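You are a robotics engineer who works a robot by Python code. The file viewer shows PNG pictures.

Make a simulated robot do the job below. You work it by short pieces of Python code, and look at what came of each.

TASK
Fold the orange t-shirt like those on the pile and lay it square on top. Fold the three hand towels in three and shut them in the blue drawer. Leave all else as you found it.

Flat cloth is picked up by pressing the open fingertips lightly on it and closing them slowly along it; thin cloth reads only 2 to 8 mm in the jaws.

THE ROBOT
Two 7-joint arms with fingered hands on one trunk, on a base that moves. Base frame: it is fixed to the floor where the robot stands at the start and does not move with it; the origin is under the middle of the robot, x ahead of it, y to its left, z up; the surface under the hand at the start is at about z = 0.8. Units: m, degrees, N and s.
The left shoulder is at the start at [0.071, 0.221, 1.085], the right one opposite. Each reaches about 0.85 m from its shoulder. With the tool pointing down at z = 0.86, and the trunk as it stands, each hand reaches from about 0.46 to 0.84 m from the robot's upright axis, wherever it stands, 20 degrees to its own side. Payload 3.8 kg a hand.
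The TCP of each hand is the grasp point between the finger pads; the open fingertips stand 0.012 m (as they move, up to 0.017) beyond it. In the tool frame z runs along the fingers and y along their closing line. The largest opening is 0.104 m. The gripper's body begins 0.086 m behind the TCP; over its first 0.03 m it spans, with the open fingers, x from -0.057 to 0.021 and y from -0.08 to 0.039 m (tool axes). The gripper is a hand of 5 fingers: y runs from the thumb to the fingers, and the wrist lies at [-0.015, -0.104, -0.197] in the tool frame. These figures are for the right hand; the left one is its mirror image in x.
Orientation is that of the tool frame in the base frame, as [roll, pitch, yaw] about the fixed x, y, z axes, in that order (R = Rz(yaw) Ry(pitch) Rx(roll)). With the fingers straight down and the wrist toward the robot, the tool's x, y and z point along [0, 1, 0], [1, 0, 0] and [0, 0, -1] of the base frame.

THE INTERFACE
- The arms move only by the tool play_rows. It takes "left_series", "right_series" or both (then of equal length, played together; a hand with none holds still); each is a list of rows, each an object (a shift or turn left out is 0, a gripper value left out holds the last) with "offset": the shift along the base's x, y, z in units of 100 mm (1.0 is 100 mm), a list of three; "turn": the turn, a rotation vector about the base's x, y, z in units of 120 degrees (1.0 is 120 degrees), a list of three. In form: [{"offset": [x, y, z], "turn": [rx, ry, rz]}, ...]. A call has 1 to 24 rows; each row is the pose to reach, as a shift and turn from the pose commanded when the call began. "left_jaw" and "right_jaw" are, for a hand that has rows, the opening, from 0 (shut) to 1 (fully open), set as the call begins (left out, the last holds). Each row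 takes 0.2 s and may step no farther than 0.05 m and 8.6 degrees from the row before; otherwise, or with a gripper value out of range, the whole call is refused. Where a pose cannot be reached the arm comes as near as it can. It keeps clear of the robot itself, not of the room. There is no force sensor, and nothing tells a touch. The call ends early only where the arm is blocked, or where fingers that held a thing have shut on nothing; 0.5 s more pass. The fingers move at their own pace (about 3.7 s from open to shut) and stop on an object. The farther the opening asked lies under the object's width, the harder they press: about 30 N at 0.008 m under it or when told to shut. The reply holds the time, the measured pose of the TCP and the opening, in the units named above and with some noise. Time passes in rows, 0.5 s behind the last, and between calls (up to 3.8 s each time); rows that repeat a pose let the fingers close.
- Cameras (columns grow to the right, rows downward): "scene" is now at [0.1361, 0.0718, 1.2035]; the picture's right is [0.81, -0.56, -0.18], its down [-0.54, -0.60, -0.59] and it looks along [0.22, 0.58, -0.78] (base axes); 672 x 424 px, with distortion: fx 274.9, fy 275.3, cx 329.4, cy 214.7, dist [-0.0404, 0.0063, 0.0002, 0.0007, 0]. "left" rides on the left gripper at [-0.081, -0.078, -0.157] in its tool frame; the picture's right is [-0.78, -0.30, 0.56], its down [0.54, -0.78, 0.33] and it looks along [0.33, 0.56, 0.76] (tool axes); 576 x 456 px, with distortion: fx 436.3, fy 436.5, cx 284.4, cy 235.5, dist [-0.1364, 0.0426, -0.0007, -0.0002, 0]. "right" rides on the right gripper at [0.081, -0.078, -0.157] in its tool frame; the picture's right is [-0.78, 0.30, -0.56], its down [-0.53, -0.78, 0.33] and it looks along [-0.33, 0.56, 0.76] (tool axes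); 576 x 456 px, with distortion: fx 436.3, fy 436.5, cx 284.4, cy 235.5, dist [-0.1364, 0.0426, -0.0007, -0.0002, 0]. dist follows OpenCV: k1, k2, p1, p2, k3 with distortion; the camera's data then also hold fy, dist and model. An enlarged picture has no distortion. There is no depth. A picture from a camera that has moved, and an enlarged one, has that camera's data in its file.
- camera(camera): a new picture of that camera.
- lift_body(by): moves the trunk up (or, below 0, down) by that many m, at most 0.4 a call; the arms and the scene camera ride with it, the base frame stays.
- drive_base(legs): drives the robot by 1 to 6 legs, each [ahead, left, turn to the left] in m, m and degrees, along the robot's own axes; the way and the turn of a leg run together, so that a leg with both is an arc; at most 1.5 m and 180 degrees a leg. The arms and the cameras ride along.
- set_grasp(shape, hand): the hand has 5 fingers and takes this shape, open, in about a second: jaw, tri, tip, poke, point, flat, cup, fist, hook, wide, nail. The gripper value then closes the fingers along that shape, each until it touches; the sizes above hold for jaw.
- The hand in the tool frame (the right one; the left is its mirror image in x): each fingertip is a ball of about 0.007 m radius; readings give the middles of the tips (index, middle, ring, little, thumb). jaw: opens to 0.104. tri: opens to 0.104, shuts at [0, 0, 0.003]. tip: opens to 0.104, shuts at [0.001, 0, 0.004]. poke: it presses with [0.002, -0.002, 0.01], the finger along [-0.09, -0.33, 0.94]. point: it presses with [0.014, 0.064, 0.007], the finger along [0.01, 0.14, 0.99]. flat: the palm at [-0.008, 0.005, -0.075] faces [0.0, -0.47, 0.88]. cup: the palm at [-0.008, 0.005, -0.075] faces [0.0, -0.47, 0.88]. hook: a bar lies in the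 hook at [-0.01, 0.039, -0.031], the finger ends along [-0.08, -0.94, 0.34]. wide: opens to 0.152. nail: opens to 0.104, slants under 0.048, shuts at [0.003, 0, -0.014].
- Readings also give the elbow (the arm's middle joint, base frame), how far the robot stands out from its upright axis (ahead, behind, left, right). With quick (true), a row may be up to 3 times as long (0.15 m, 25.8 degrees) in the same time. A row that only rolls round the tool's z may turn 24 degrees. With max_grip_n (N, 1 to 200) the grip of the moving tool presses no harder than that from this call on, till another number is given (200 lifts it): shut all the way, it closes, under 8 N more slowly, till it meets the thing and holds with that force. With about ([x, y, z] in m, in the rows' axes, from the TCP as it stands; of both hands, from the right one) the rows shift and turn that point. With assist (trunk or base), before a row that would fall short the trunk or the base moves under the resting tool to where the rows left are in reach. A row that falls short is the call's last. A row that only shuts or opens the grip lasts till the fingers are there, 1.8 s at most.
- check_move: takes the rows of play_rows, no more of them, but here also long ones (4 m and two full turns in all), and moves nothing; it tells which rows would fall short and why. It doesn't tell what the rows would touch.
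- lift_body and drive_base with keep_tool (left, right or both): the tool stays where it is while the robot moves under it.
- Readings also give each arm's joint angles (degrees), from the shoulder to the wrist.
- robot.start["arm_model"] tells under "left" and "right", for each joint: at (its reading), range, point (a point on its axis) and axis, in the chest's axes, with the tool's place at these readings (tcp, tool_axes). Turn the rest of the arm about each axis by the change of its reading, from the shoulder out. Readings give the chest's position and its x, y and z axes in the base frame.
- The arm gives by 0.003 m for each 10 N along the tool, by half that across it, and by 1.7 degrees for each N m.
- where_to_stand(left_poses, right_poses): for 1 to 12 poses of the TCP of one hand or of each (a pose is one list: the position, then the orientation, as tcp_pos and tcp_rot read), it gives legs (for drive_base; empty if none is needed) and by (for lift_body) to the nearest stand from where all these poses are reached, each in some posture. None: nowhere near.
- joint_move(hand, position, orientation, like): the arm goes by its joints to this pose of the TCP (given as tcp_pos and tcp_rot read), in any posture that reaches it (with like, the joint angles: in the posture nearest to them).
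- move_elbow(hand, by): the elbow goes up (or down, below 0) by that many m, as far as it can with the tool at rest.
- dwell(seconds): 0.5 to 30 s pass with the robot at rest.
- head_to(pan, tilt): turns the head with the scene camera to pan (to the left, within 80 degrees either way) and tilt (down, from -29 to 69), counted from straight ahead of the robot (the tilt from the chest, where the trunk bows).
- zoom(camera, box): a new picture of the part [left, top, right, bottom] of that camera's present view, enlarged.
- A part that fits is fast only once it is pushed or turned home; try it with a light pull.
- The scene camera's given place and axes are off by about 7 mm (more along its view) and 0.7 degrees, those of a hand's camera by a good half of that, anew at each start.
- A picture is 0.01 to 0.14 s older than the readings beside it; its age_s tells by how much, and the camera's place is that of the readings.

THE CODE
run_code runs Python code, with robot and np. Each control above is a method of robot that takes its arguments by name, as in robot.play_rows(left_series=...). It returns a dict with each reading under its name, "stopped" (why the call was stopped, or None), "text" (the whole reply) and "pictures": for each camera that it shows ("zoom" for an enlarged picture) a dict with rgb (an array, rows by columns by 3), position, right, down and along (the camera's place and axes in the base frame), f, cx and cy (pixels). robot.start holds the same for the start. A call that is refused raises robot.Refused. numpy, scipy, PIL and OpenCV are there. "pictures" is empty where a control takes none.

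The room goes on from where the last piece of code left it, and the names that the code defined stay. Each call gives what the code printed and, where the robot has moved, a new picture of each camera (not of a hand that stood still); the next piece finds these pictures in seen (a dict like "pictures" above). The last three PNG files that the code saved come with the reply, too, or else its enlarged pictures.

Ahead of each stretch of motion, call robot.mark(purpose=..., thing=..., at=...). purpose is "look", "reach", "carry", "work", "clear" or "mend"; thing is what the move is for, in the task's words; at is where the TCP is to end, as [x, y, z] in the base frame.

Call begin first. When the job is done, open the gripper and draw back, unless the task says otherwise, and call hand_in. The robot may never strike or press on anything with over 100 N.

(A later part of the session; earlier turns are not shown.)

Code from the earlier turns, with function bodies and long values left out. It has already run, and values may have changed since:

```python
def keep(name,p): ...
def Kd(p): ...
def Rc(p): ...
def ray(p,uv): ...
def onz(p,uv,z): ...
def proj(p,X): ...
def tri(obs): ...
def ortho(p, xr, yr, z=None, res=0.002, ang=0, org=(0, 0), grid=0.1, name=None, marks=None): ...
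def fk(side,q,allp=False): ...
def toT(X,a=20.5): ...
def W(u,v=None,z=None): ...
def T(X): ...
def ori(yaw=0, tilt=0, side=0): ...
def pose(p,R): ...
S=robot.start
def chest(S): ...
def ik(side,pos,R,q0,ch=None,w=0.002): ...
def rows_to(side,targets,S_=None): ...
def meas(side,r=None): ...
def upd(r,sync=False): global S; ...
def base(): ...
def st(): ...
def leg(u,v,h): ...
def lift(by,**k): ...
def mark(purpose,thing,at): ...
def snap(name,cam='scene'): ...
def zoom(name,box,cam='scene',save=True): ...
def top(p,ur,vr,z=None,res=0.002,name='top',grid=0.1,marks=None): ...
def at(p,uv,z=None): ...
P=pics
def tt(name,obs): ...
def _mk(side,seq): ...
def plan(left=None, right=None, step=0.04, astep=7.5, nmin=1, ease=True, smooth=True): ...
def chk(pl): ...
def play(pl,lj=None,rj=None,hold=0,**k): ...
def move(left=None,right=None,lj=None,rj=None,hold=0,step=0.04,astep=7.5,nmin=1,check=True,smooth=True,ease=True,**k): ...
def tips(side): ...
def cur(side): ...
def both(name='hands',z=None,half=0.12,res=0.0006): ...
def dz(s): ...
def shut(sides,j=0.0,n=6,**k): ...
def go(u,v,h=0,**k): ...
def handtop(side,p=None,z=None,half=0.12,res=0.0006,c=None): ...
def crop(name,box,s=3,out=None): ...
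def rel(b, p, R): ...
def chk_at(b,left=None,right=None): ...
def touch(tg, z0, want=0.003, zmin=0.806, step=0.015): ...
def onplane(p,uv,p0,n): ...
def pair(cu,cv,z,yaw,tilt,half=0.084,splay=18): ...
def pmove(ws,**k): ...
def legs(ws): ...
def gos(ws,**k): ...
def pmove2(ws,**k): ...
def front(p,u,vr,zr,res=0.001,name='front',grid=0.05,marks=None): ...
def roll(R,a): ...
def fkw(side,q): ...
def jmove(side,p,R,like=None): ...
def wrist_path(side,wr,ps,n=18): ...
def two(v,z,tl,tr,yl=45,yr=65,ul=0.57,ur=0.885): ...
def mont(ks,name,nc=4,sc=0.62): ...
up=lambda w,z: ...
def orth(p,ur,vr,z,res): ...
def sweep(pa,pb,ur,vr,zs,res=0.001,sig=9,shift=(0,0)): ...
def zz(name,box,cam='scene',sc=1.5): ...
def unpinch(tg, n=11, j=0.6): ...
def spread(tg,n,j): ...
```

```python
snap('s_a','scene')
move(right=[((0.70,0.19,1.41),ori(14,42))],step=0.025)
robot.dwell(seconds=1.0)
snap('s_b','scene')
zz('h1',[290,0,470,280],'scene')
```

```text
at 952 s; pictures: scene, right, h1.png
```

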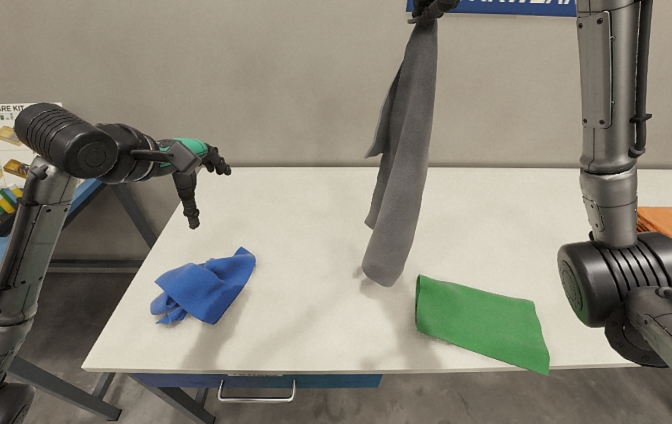

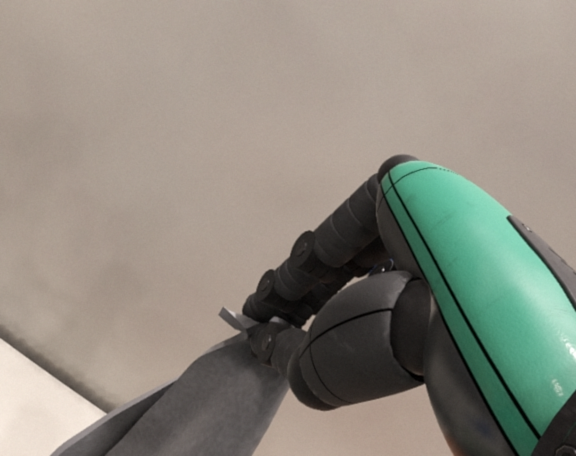

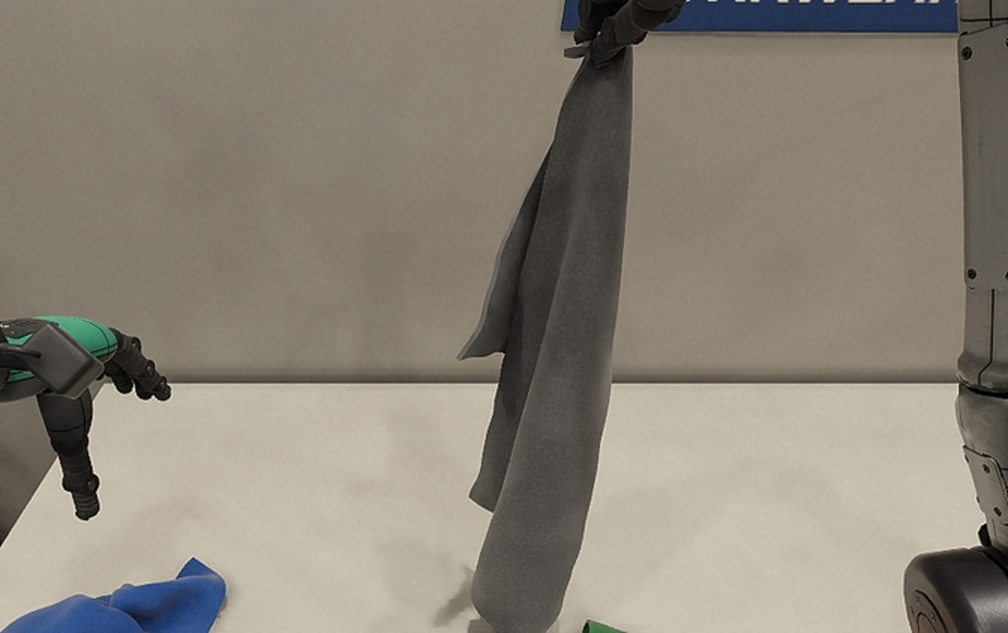

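```python
import copy
pa=dict(P['s_a']); pa['position']=np.array(pa['position'])+ (W((0.70,0.19,1.41))-W((0.7029,0.0567,1.4218)))
P['s_a2']=pa
tt('corner',[('s_a2',(438,146)),('s_b',(365,157))])
for u in (0.66,0.70,0.74,0.78):
    print(u,np.round(onplane(P['s_b'],[(365,157),(382,152),(365,222)],np.array([u,0,0]),np.array([1,0,0])),3).tolist())
zz('h2',[350,90,420,190],'scene')
```

```text
corner [0.6682 0.2567 1.1869] [0.0043, 0.0043]
0.66 [[0.66, 0.257, 1.187], [0.66, 0.227, 1.197], [0.66, 0.243, 1.023]]
0.7 [[0.7, 0.251, 1.163], [0.7, 0.219, 1.174], [0.7, 0.235, 0.984]]
0.74 [[0.74, 0.245, 1.139], [0.74, 0.21, 1.151], [0.74, 0.228, 0.944]]
0.78 [[0.78, 0.239, 1.115], [0.78, 0.202, 1.128], [0.78, 0.221, 0.905]]
at 956 s; pictures: h2.png
```

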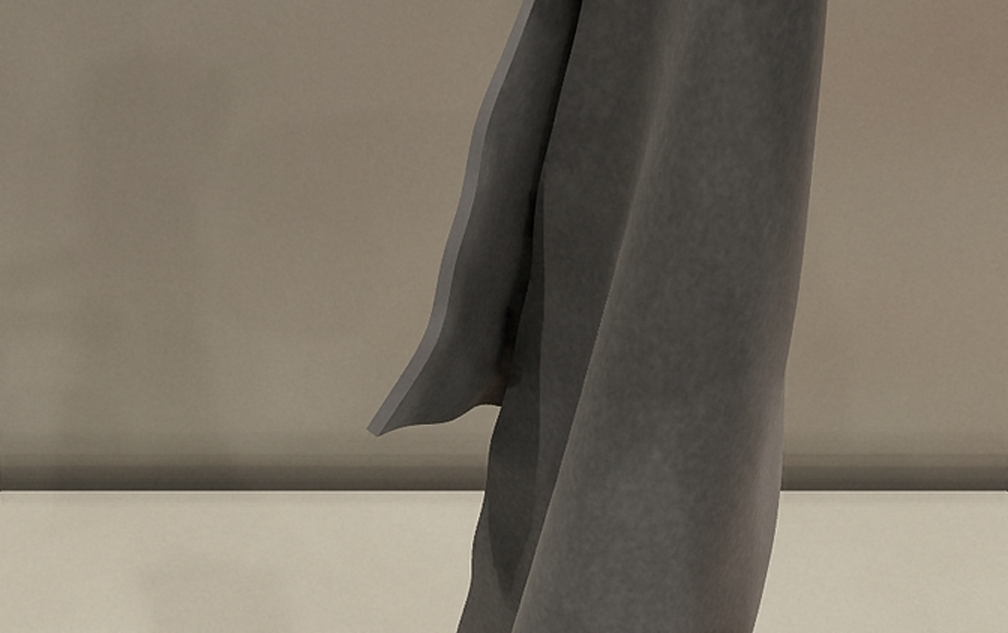

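```python
mark('reach','grey hand towel',(0.715,0.235,1.175))
L=[((0.66,0.355,1.18),ori(18,0,-78))]
print(chk(plan(left=L+[((0.72,0.23,1.175),None)]))[:300])
move(left=L,lj=0.5)
st(); snap('l1','left'); snap('s_c','scene')
```

```text
every row is in reach
t 958.7 base [0.131 0.323 0.   ] trunk [-0.384, 0.073] chest [0.103 0.321 1.314] pitch 0.9
  left [0.6612 0.3566 1.1794] cmd [0.66  0.355 1.18 ] rot [-179.5   78.2  128.6] w 0.0518 q [12.6, 10.7, -11.0, 117.0, 38.0, -47.7, 64.6] elb [0.23 0.59 1.04]
  right [0.7005 0.1917 1.4105] cmd [0.7  0.19 1.41] rot [138.2   0.  124.1] w 0.0 q [61.5, 22.4, -18.7, 111.7, 26.6, -81.4, 20.6] elb [ 0.4 -0.   1.2]
at 959 s; pictures: scene, left
```

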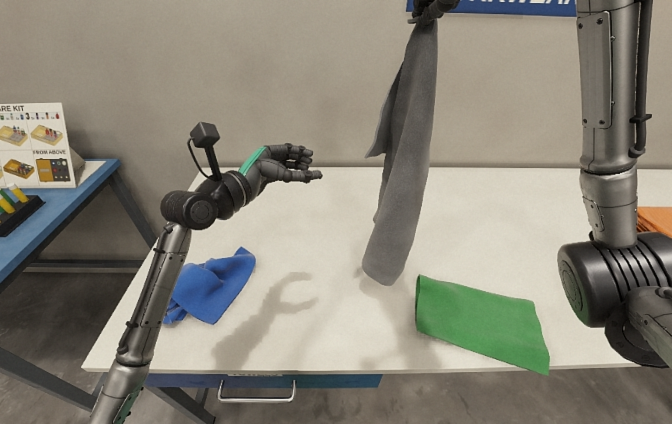

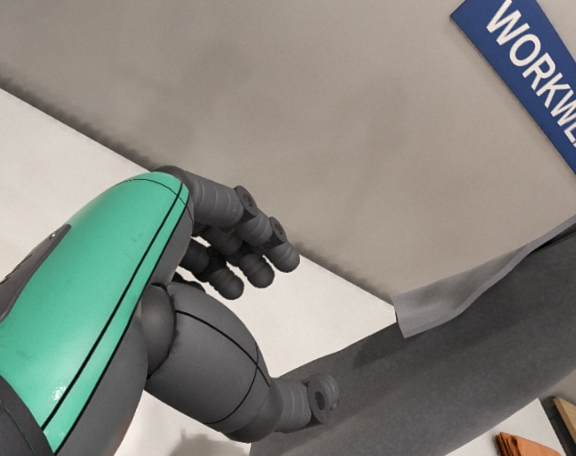

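```python
a=zoom('l2',[340,200,576,390],'left',True); b=zoom('s2',[350,90,420,190],'scene',False)
tt('tip',[('s_c',(365.5,157)),('l1',(404,337))])
```

```text
tip [0.6938 0.2508 1.1694] [0.0024, 0.0024]
at 959 s; pictures: l2.png
```

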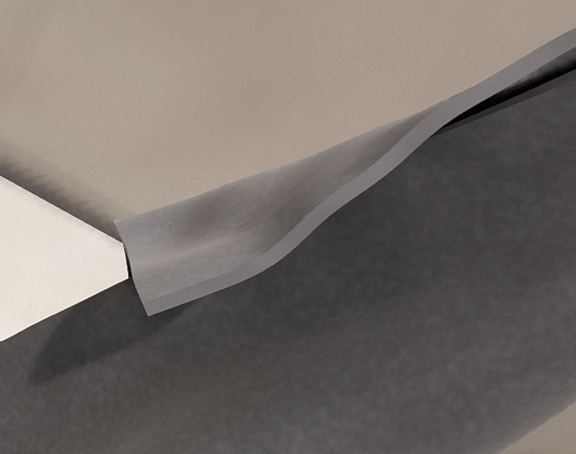

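```python
tt('tip',[('s2',(372/1.5,433/1.5)),('l2',(148,313))])
tt('kink',[('s2',(433/1.5,338/1.5)),('l2',(268,264))])
tt('up',[('s2',(460/1.5,210/1.5)),('l2',(385,165))])
tt('up2',[('s2',(485/1.5,110/1.5)),('l2',(470,98))])
tt('bot',[('s2',(490/1.5,405/1.5)),('l2',(117,221))])
tt('bot1',[('s2',(445/1.5,422/1.5)),('l2',(128,262))])
```

```text
tip [0.6915 0.2531 1.1699] [0.0037, 0.0037]
kink [0.6959 0.2374 1.2002] [0.004, 0.004]
up [0.7056 0.2331 1.237 ] [0.0052, 0.0052]
up2 [0.7128 0.2285 1.2626] [0.0048, 0.0048]
bot [0.7674 0.2014 1.1383] [0.0061, 0.0061]
bot1 [0.7325 0.2231 1.1508] [0.0049, 0.0049]
at 959 s; pictures: none, as the robot has not moved
```

```python
Rg=ori(32,0,-80)
move(left=[((0.684,0.275,1.19),Rg)],lj=0.42,step=0.03)
snap('l3','left'); snap('s_d','scene'); print(np.round(tips('left'),3))
a=zoom('l2',[200,200,500,440],'left',True); b=zoom('s2',[320,100,420,190],'scene',True)
```

```text
[[0.712 0.288 1.194]
 [0.71  0.291 1.178]
 [0.707 0.297 1.163]
 [0.701 0.31  1.149]
 [0.662 0.259 1.189]]
at 962 s; pictures: scene, left, l2.png, s2.png
```

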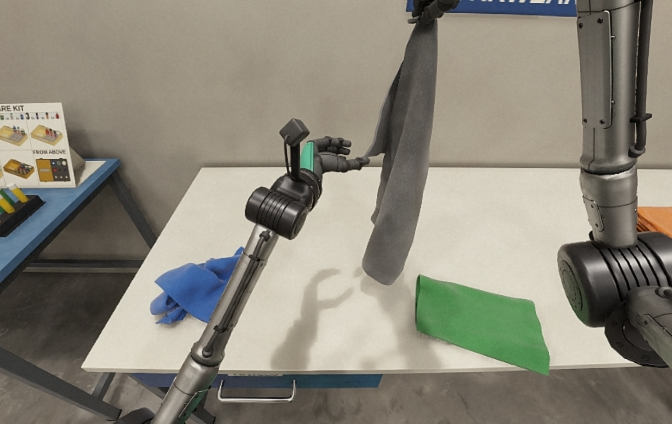

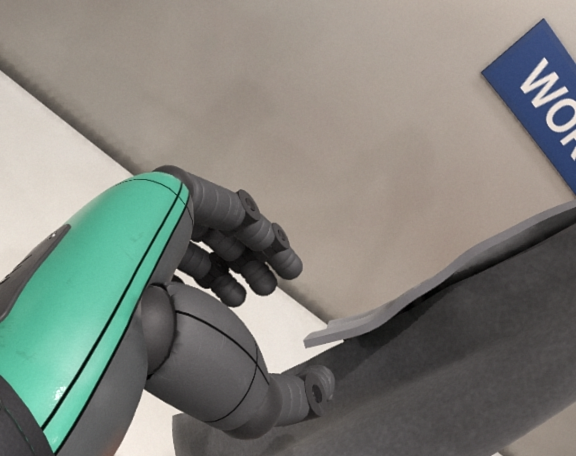

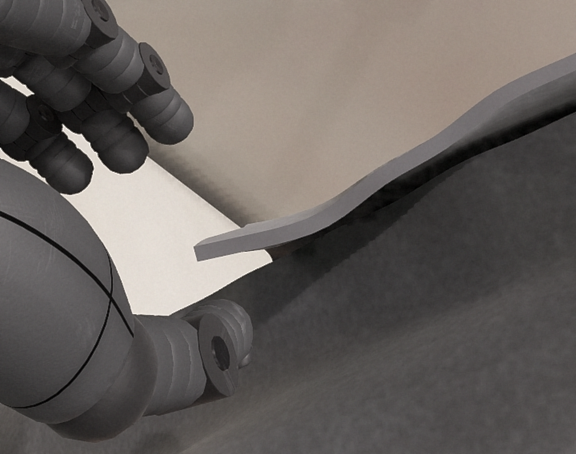

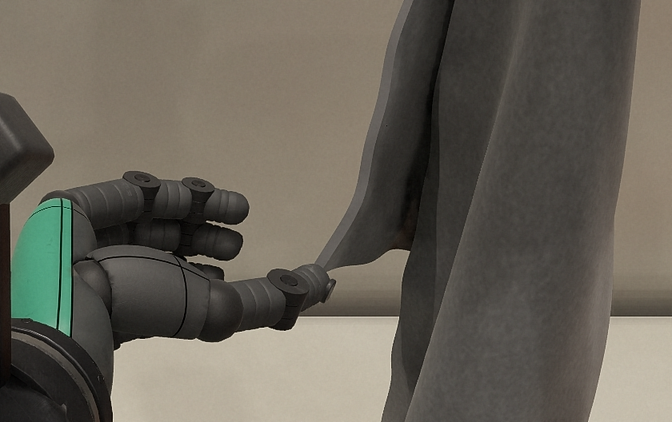

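```python
tt('tip',[('l1',(403,337)),('l3',(305,344))])
tt('kink',[('l1',(458,311)),('l3',(384,320))])
tt('bot',[('l1',(391,294)),('l3',(331,322))])
tt('tip_s',[('s_d',(365.5,157)),('l3',(305,344))])
```

```text
tip [0.6949 0.2521 1.1725] [0.001, 0.001]
kink [0.7044 0.2312 1.2051] [0.0019, 0.0019]
bot [0.766  0.2082 1.1468] [0.0014, 0.0014]
tip_s [0.6997 0.2494 1.1662] [0.0031, 0.0031]
at 962 s; pictures: none, as the robot has not moved
```

```python
move(left=[((0.708,0.249,1.188),None),((0.733,0.235,1.186),None)],step=0.015)
a=zoom('l2',[200,200,500,440],'left',True); b=zoom('s2',[330,100,430,190],'scene',True)
```

```text
at 963 s; pictures: scene, left, l2.png, s2.png
```

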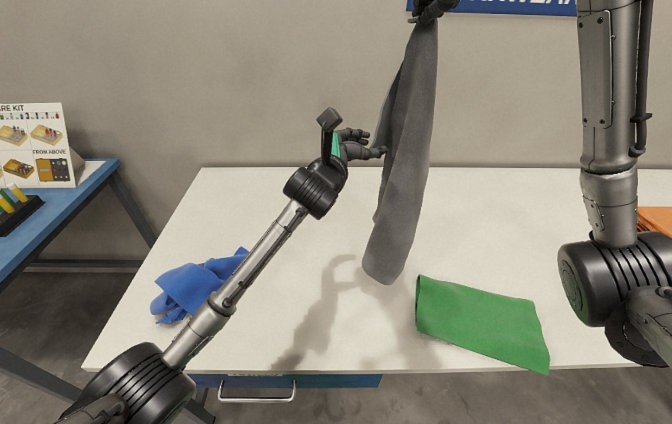

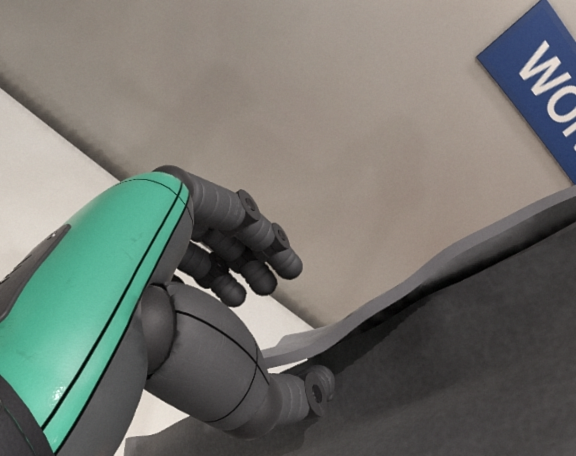

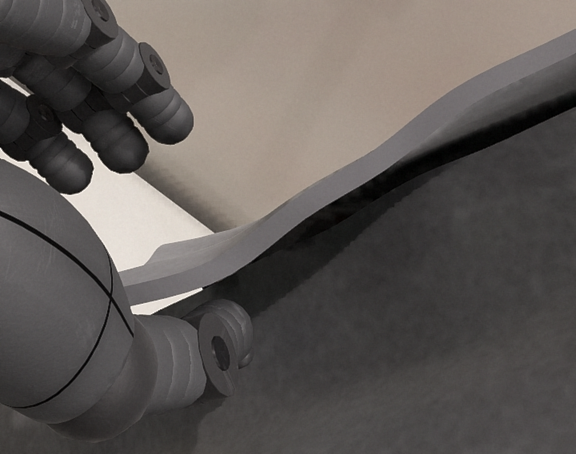

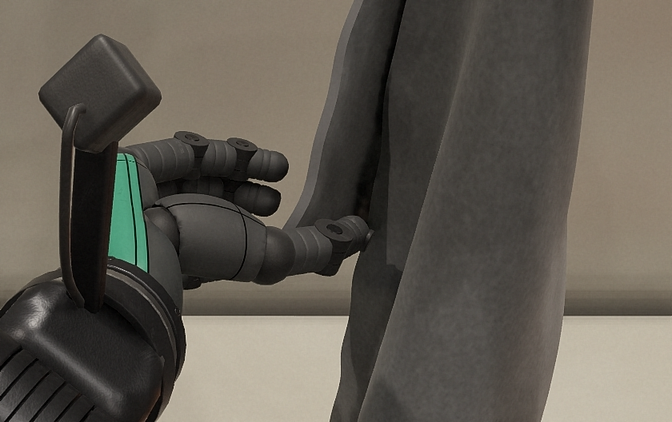

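```python
spread({'left':(-0.019,0.0)},8,0.0)
mark('work','grey hand towel',(0.72,0.43,1.34))
c=cur('left'); print(c)
move(left=[((c[0]-0.01,c[1]+0.07,c[2]+0.02),ori(20,5,-68))],step=0.025)
b=zoom('s2',[280,0,470,200],'scene',True)
```

```text
[0.71688709 0.22493153 1.186     ]
at 968 s; pictures: scene, left, s2.png
```

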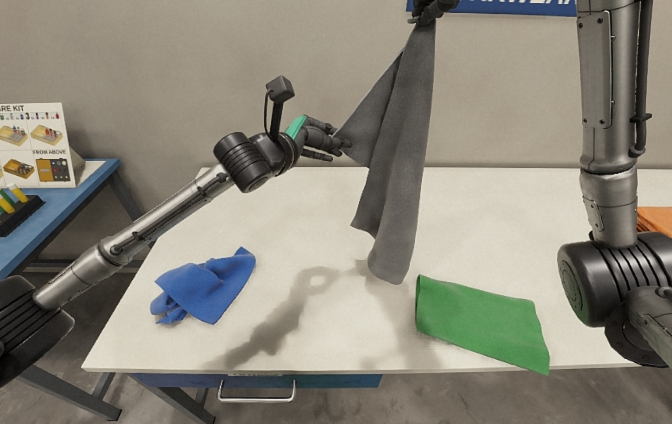

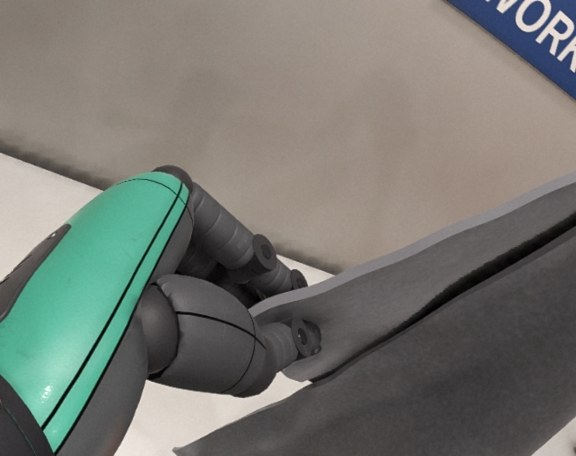

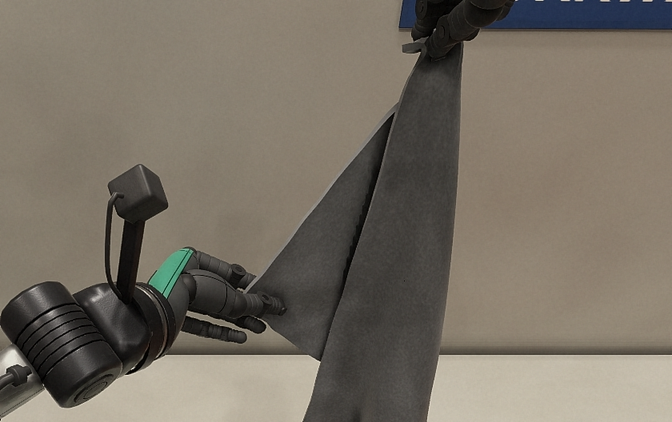

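```python
L=[((0.705,0.37,1.26),ori(5,22,-38)),((0.70,0.412,1.335),ori(-10,38,-8))]
Rr=[((0.70,0.19,1.385),ori(18,42)),((0.70,0.19,1.335),ori(22,40))]
move(left=L,right=Rr,step=0.03)
st()
b=zoom('s2',[220,0,480,280],'scene',True)
```

```text
t 974.9 base [0.131 0.323 0.   ] trunk [-0.384, 0.073] chest [0.103 0.321 1.314] pitch 0.9
  left [0.7006 0.4129 1.3339] cmd [0.7   0.412 1.335] rot [142.    6.4  95.3] w 0.0 q [80.8, 49.2, -59.5, 114.4, 38.4, -60.1, 57.6] elb [0.35 0.75 1.29]
  right [0.7007 0.1925 1.3351] cmd [0.7   0.19  1.335] rot [139.9   0.  132.2] w 0.0 q [48.5, 25.8, -15.2, 114.7, 34.8, -71.9, 13.6] elb [ 0.36 -0.02  1.16]
at 976 s; pictures: scene, right, left, s2.png
```

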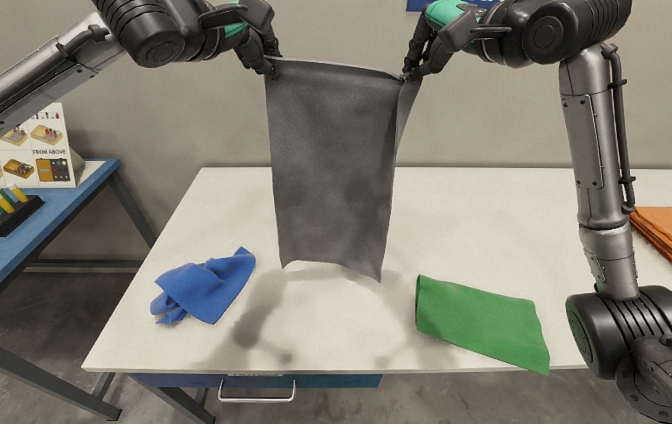

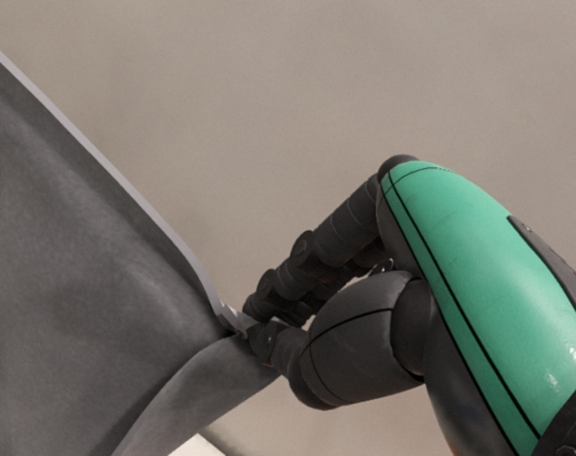

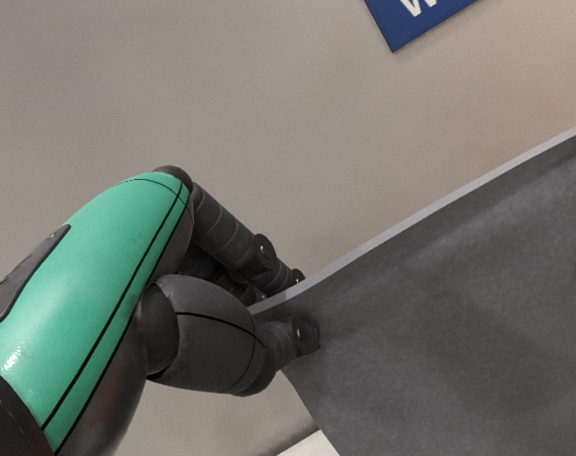

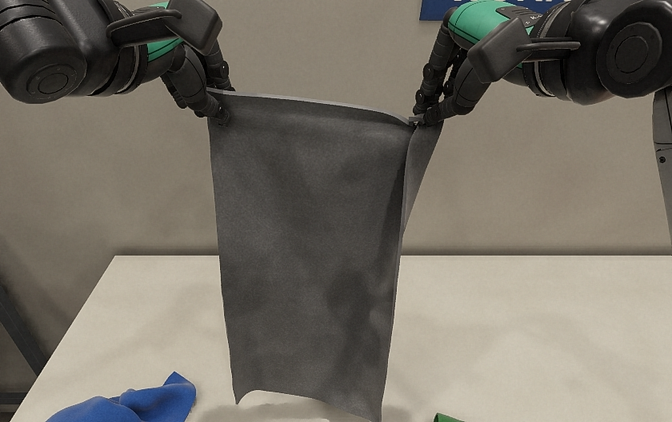

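```python
print([ (j['range']) for j in robot.start['arm_model']['right']['joints']] if 'joints' in robot.start['arm_model']['right'] else robot.start['arm_model']['right'])
for yw,tl,sd in [(70,35,-15),(90,30,-25),(110,25,-25),(130,20,-25)]:
    print(yw,chk(plan(right=[((0.70,0.185,1.335),ori(yw,tl,sd))]))[:200])
```

```text
{'at': [69.76, 15.52, -57.0, 92.99, 25.26, -91.17, 55.34], 'range': [[-66.0, 170.0], [-23.0, 147.0], [-147.0, 147.0], [2.0, 144.0], [-164.0, 164.0], [-115.0, 115.0], [-172.0, 172.0]], 'point': [[0.0397, -0.1522, 0.0002], [0.0397, -0.2212, 0.0002], [0.1189, -0.2446, -0.029], [0.3155, -0.2754, -0.0843], [0.3797, -0.1959, -0.0462], [0.458, -0.0128, 0.0542], [0.5, -0.0126, 0.0186]], 'axis': [[0.0, -1.0, -0.0001], [-0.3458, 0.0001, -0.9383], [0.9041, -0.2675, -0.3332], [0.1533, -0.5248, 0.8373], [0.3511, 0.821, 0.4503], [0.5329, -0.5706, 0.6248], [0.7626, 0.0037, -0.6469]], 'slides': [False, False, False, False, False, False, False], 'tcp': [0.6032, 0.0031, -0.1152], 'tool_axes': [[-0.0013, 1.0, 0.0042], [0.9756, 0.0003, 0.2197], [0.2197, 0.0044, -0.9756]]}
70 every row is in reach
90 every row is in reach
110 every row is in reach
130 right hand would fall short: row 14 (row 14: joint 6 at its end (1 is at the shoulder); short by 0.001 m and 4.0 degrees; no clear posture reaches the last pose from here; it does with the base 0.1 m
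at 977 s; pictures: scene
```

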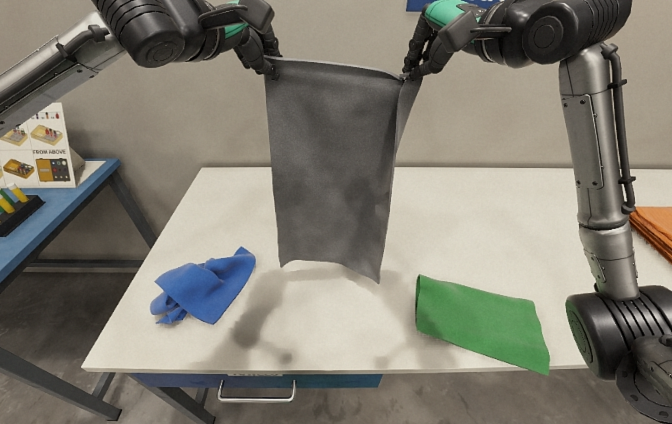

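```python
vL,vR=0.425,0.19
Rr_=lambda tl=35,yw=85,sd=-20: ori(yw,tl,sd)
def rows(ws): return [((u,vL,z),ori(-12,tl)) for u,z,tl,R in ws],[((u,vR,z),R) for u,z,tl,R in ws]
A=[(0.80,1.335,42,Rr_(35,85,-22)),(0.86,1.31,42,Rr_(35,80,-28)),(0.82,1.265,42,Rr_(35,80,-25)),(0.74,1.19,40,Rr_()),(0.64,1.09,36,Rr_())]
L,Rr=rows(A); print(chk(plan(L,Rr))[:400])
B=[(0.64,1.09,36,Rr_()),(0.52,0.98,30,Rr_()),(0.44,0.93,22,Rr_()),(0.50,0.90,5,Rr_(38)),(0.585,0.835,-15,Rr_(40))]
L,Rr=rows(B); print(chk_at((0.02,0.323,0),L,Rr))
```

```text
every row is in reach
right hand would fall short: row 19 (row 19: the arm is stretched; short by 0.012 m and 0.0 degrees; the last pose is in reach with the trunk moved by -0.1 m; with assist the robot looks for a place from which the rows are in reach)
at 977 s; pictures: scene
```

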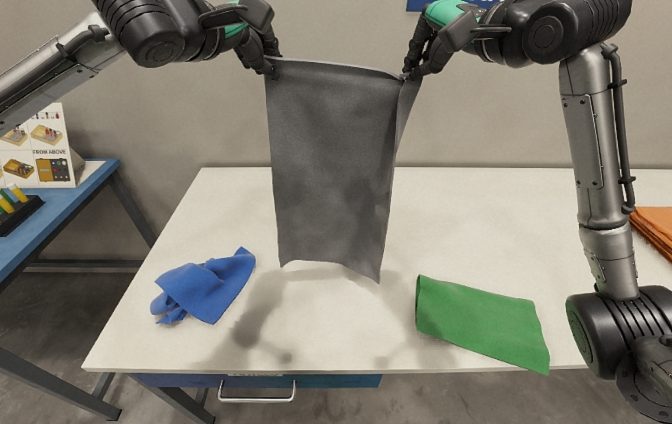

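```python
move(left=[((0.82,0.425,1.325),ori(-12,42))],right=[((0.82,0.192,1.325),ori(85,35,-24))],step=0.025,astep=6)
st()
b=zoom('s2',[220,0,480,280],'scene',True)
```

```text
t 979.4 base [0.131 0.323 0.   ] trunk [-0.384, 0.073] chest [0.103 0.321 1.314] pitch 0.9
  left [0.8204 0.4254 1.325 ] cmd [0.82  0.425 1.325] rot [138.    0.2  98.2] w 0.0 q [83.5, 37.0, -65.3, 88.1, 30.6, -47.3, 49.6] elb [0.39 0.7  1.29]
  right [0.8204 0.1938 1.3248] cmd [0.82  0.192 1.325] rot [ 142.4   19.5 -179.2] w 0.0 q [82.8, 14.5, -16.2, 35.2, 87.2, -77.5, -79.4] elb [0.43 0.04 1.3 ]
at 980 s; pictures: scene, right, left, s2.png
```

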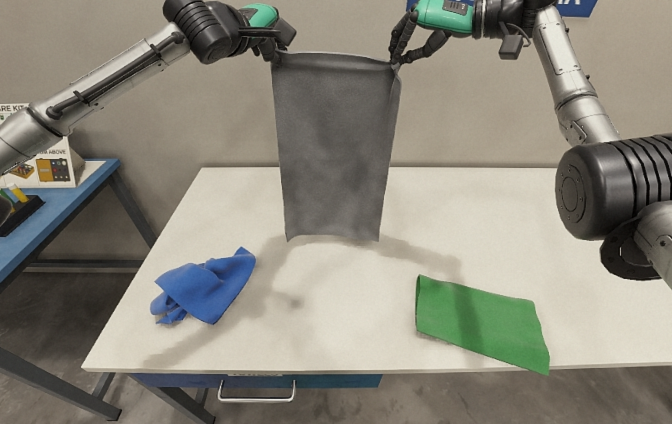

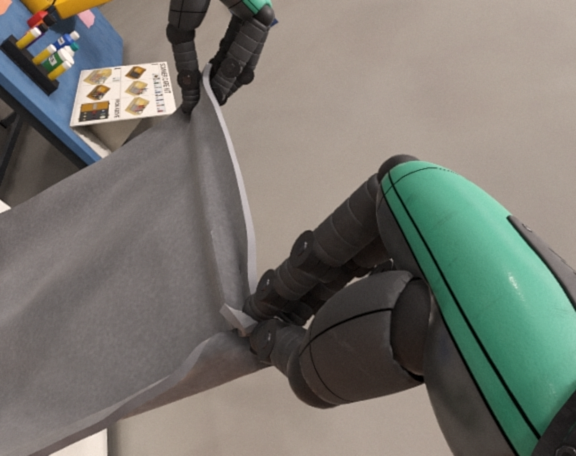

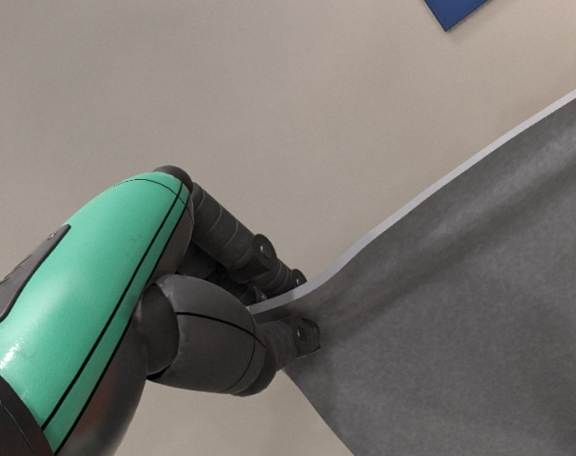

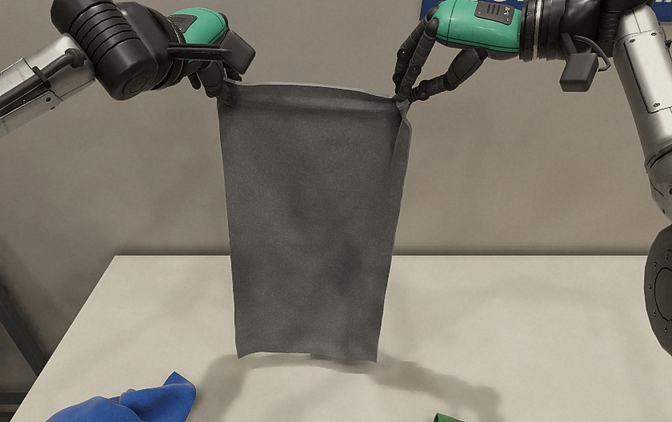

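```python
p=P['s2']
for u in (0.78,0.80,0.82,0.84): print(u,np.round(onplane(p,[(239,359),(377,361),(310,353),(218,95),(411,110)],np.array([u,0,0]),np.array([1,0,0])),3).tolist())
```

```text
0.78 [[0.78, 0.455, 0.84], [0.78, 0.174, 0.834], [0.78, 0.311, 0.858], [0.78, 0.428, 1.318], [0.78, 0.188, 1.301]]
0.8 [[0.8, 0.46, 0.818], [0.8, 0.169, 0.812], [0.8, 0.31, 0.837], [0.8, 0.432, 1.313], [0.8, 0.184, 1.296]]
0.82 [[0.82, 0.464, 0.796], [0.82, 0.163, 0.79], [0.82, 0.31, 0.815], [0.82, 0.435, 1.309], [0.82, 0.179, 1.291]]
0.84 [[0.84, 0.469, 0.774], [0.84, 0.158, 0.768], [0.84, 0.31, 0.794], [0.84, 0.439, 1.304], [0.84, 0.174, 1.286]]
at 980 s; pictures: none, as the robot has not moved
```

```python
vL,vR=0.425,0.192
A=[(0.842,1.322,42,Rr_(35,81,-27)),(0.81,1.292,42,Rr_(35,83,-25)),(0.765,1.252,41,Rr_(35,85,-22)),(0.66,1.15,37,Rr_())]
L,Rr=rows(A); move(left=L,right=Rr,step=0.022)
st(); p=zoom('s2',[220,100,480,330],'scene',True)
```

```text
t 986.1 base [0.131 0.323 0.   ] trunk [-0.384, 0.073] chest [0.104 0.321 1.313] pitch 0.9
  left [0.6609 0.4263 1.1502] cmd [0.66  0.425 1.15 ] rot [142.8   0.1  98.4] w 0.0 q [58.8, 56.2, -68.5, 126.1, 5.2, -57.4, 72.8] elb [0.31 0.77 1.22]
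  right [0.6606 0.1939 1.1503] cmd [0.66  0.192 1.15 ] rot [ 143.4   16.4 -176.5] w 0.0 q [30.5, 28.4, -7.6, 95.6, 92.1, -72.0, -66.9] elb [ 0.3  -0.04  1.1 ]
at 987 s; pictures: scene, right, left, s2.png
```

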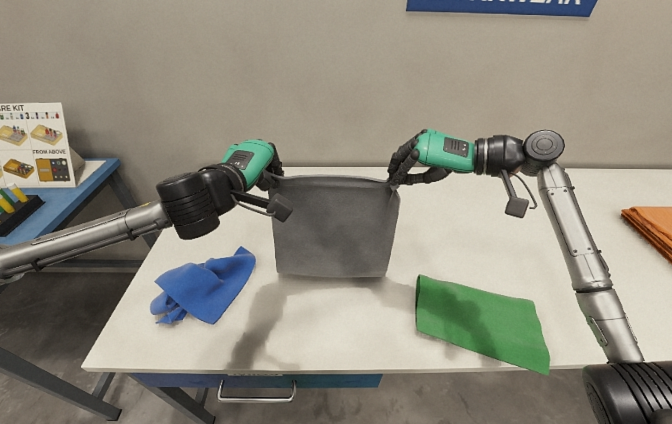

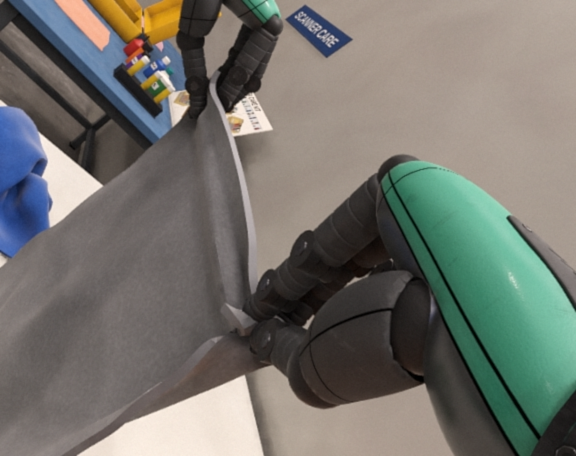

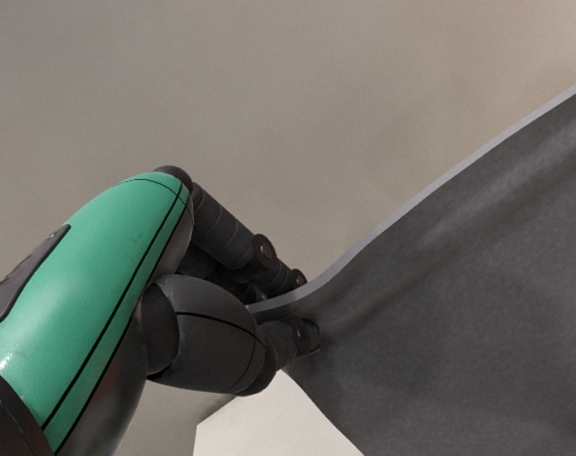

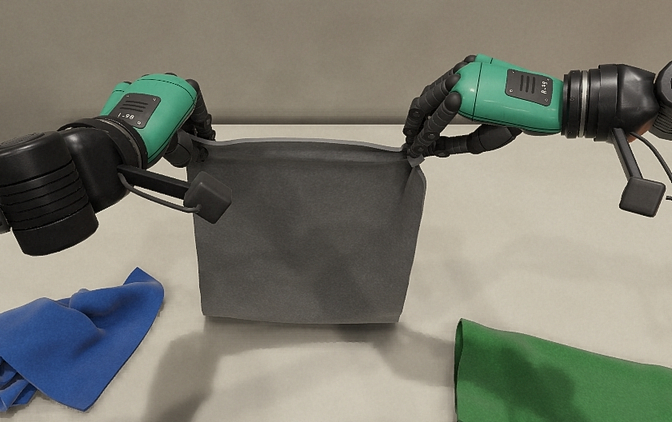

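```python
upd(robot.drive_base(legs=[leg(0.035,0.323,0)],keep_tool='both'),True); print(S['stopped'])
lift(-0.10,keep_tool='both')
B=[(0.54,1.035,30,Rr_()),(0.455,0.955,22,Rr_())]
L,Rr=rows(B); 
L2,R2=rows(B+[(0.50,0.90,5,Rr_(38)),(0.595,0.835,-15,Rr_(40))]); print(chk(plan(L2,R2))[:300])
move(left=L,right=Rr,step=0.025)
st(); p=zoom('s2',[220,100,480,330],'scene',True)
```

```text
None
every row is in reach
t 996.6 base [0.031 0.319 0.   ] trunk [-0.285, 0.172] chest [0.025 0.321 1.212] pitch 4.6
  left [0.4558 0.4239 0.9532] cmd [0.455 0.425 0.955] rot [158.    0.1  98.5] w 0.0 q [53.1, 62.2, -75.1, 141.6, 4.9, -68.9, 75.9] elb [0.19 0.79 1.11]
  right [0.4555 0.1924 0.954 ] cmd [0.455 0.192 0.955] rot [ 143.5   16.1 -176.6] w 0.0 q [-0.1, 29.3, 3.5, 118.3, 92.9, -67.1, -74.5] elb [ 0.07 -0.04  0.95]
at 997 s; pictures: scene, right, left, s2.png
```

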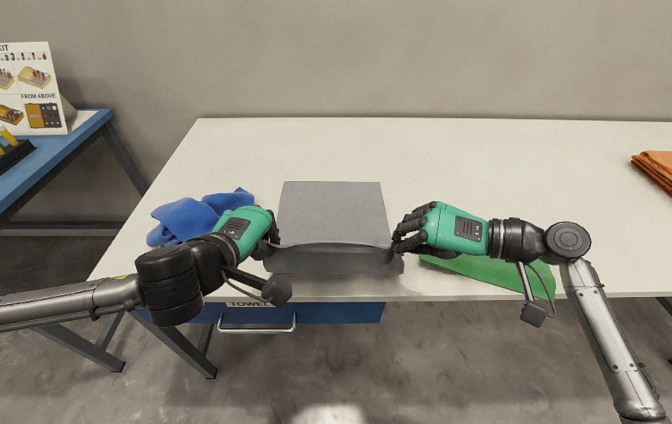

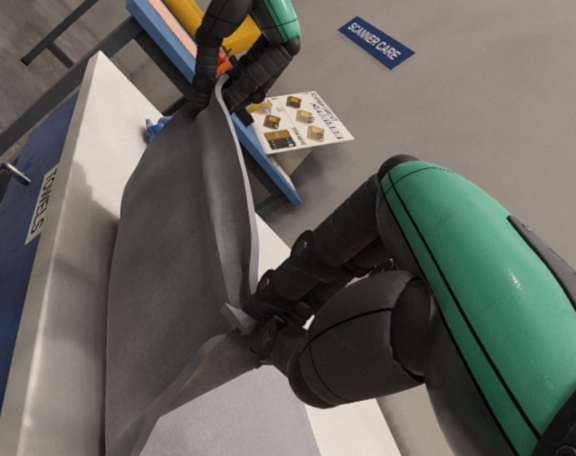

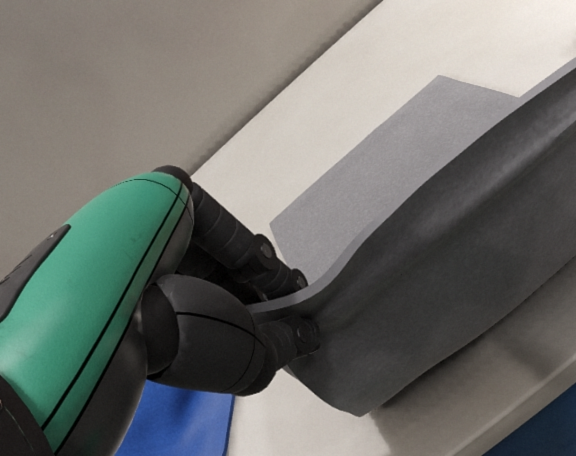

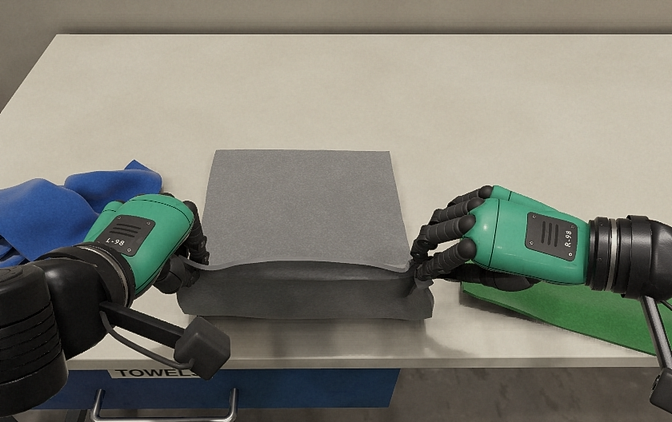

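```python
p=P['s2']; print(at(p,[(217,150),(389,152),(300,150)],0.803).round(3)); print(at(p,[(183,313),(431,318),(300,320)],0.812).round(3)); print(at(p,[(300,358)],0.80).round(3))
q=snap('l','left'); print(at(q,[(270,224),(438,75)],0.809).round(3))
```

```text
[[0.803 0.457 0.803]
 [0.798 0.169 0.803]
 [0.803 0.318 0.803]]
[[0.482 0.461 0.812]
 [0.475 0.16  0.812]
 [0.472 0.319 0.812]]
[[0.429 0.319 0.8  ]]
[[0.802 0.468 0.809]
 [0.807 0.186 0.809]]
at 997 s; pictures: none, as the robot has not moved
```

```python
for sd in (5,-5,-12):
    B=[(0.52,0.925,8,Rr_(33,85,(sd-20)/2)),(0.575,0.872,-8,Rr_(31,85,sd-3)),(0.598,0.836,-15,Rr_(30,85,sd))]
    L,Rr=rows(B); c=chk(plan(L,Rr,step=0.02,astep=5)); print(sd,c[:200])
    if 'short' not in c: break
move(left=L,right=Rr,step=0.02,astep=5)
st(); p=zoom('s2',[220,140,480,310],'scene',True)
```

```text
5 every row is in reach
t 999.3 base [0.031 0.319 0.   ] trunk [-0.285, 0.172] chest [0.025 0.321 1.213] pitch 4.5
  left [0.5981 0.4248 0.834 ] cmd [0.598 0.425 0.836] rot [-165.    -0.1   98.3] w 0.0 q [67.2, 29.9, -75.9, 77.6, 54.0, -66.7, 36.9] elb [0.3  0.66 1.09]
  right [0.5988 0.1918 0.8344] cmd [0.598 0.192 0.836] rot [ 149.7   -4.7 -162.2] w 0.0 q [55.1, 14.6, -19.6, 28.0, 92.1, -88.3, -98.4] elb [0.3  0.04 1.05]
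at 999 s; pictures: scene, right, left, s2.png
```

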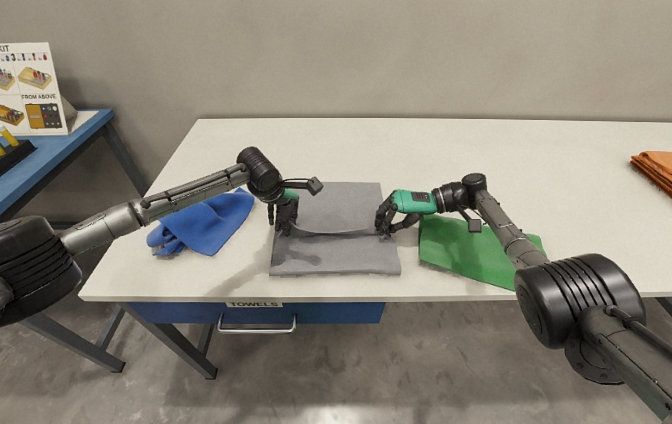

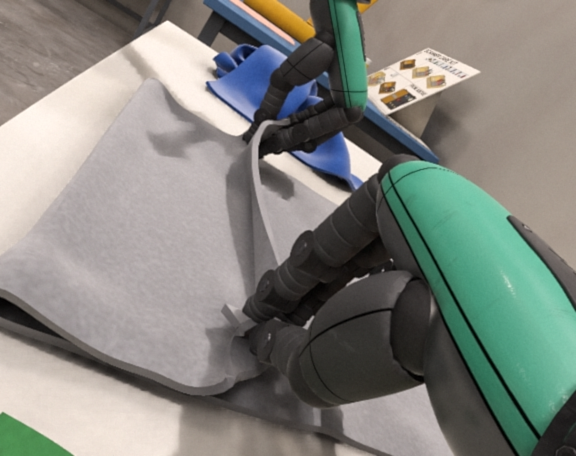

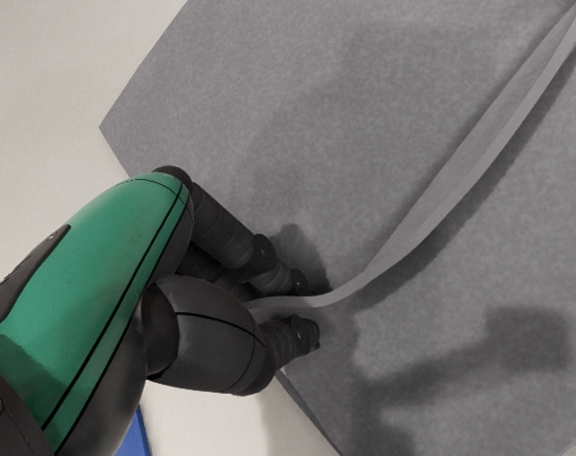

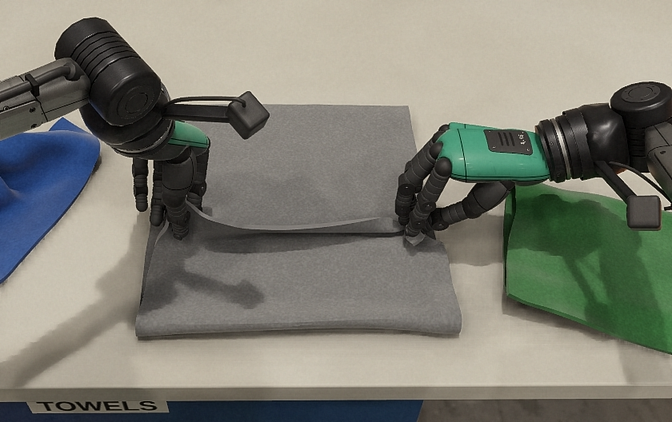

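```python
top(P['s2'],(0.43,0.83),(0.10,0.52),z=0.808,res=0.0006,name='t',grid=0.05,marks=np.vstack([tips('left'),tips('right')]))
zz('rz',[120,230,380,430],'right'); zz('sz',[355,205,415,255],'scene')
```

```text
at 999 s; pictures: t.png, rz.png, sz.png
```

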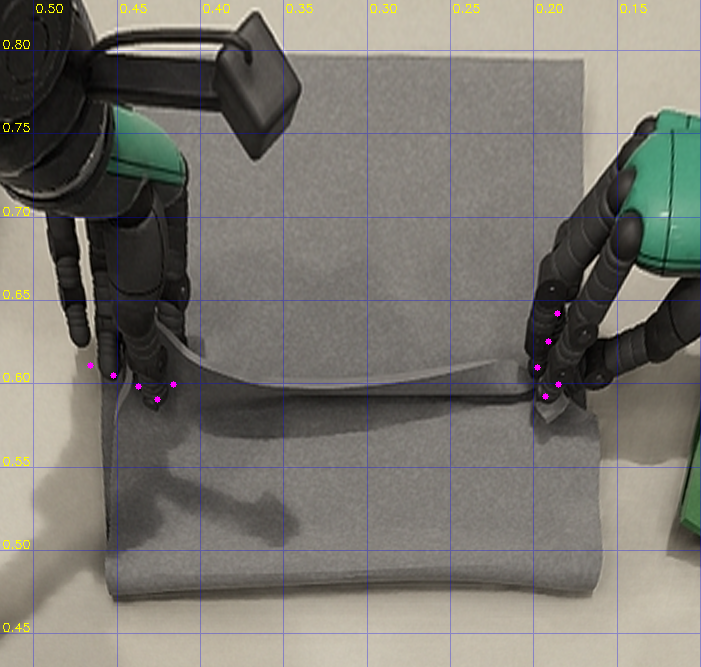

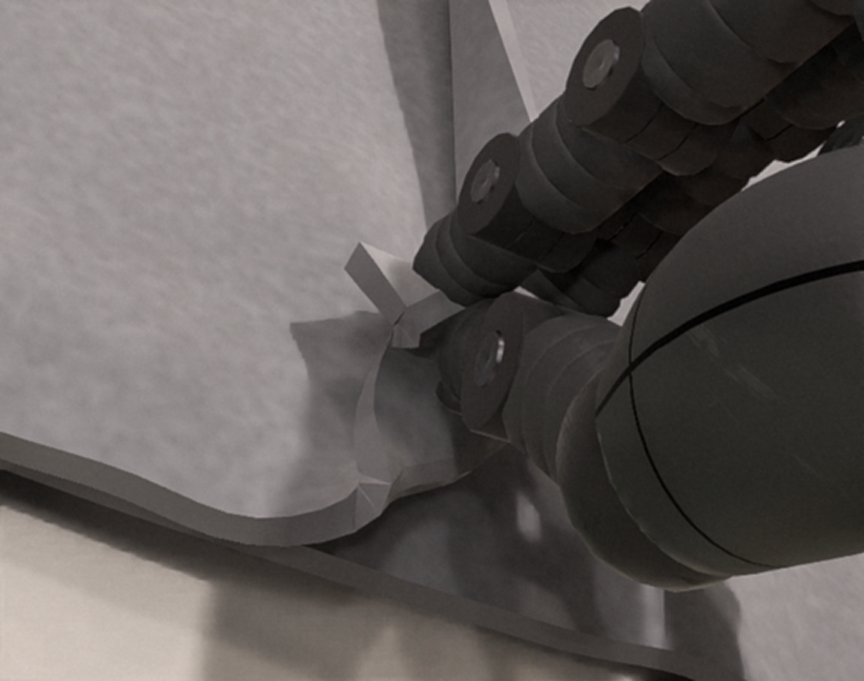

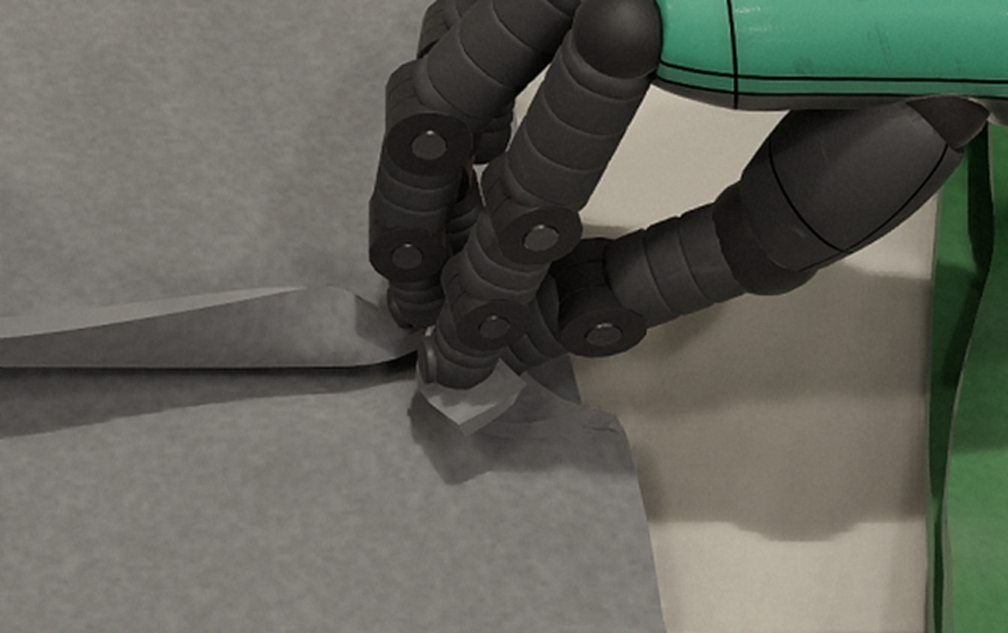

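```python
vL,vR=0.427,0.186
B=[(0.565,0.878,-8,Rr_(30,85,2)),(0.515,0.885,-5,Rr_(30,85,0)),(0.535,0.858,-12,Rr_(30,85,3)),(0.59,0.836,-20,Rr_(30,85,5))]
L,Rr=rows(B); move(left=L,right=Rr,step=0.018,astep=5)
p=zoom('s2',[220,140,480,310],'scene',True)
top(P['s2'],(0.43,0.83),(0.10,0.52),z=0.808,res=0.0006,name='t',grid=0.05,marks=np.vstack([tips('left'),tips('right')]))
```

```text
at 1002 s; pictures: scene, right, left, s2.png, t.png
```

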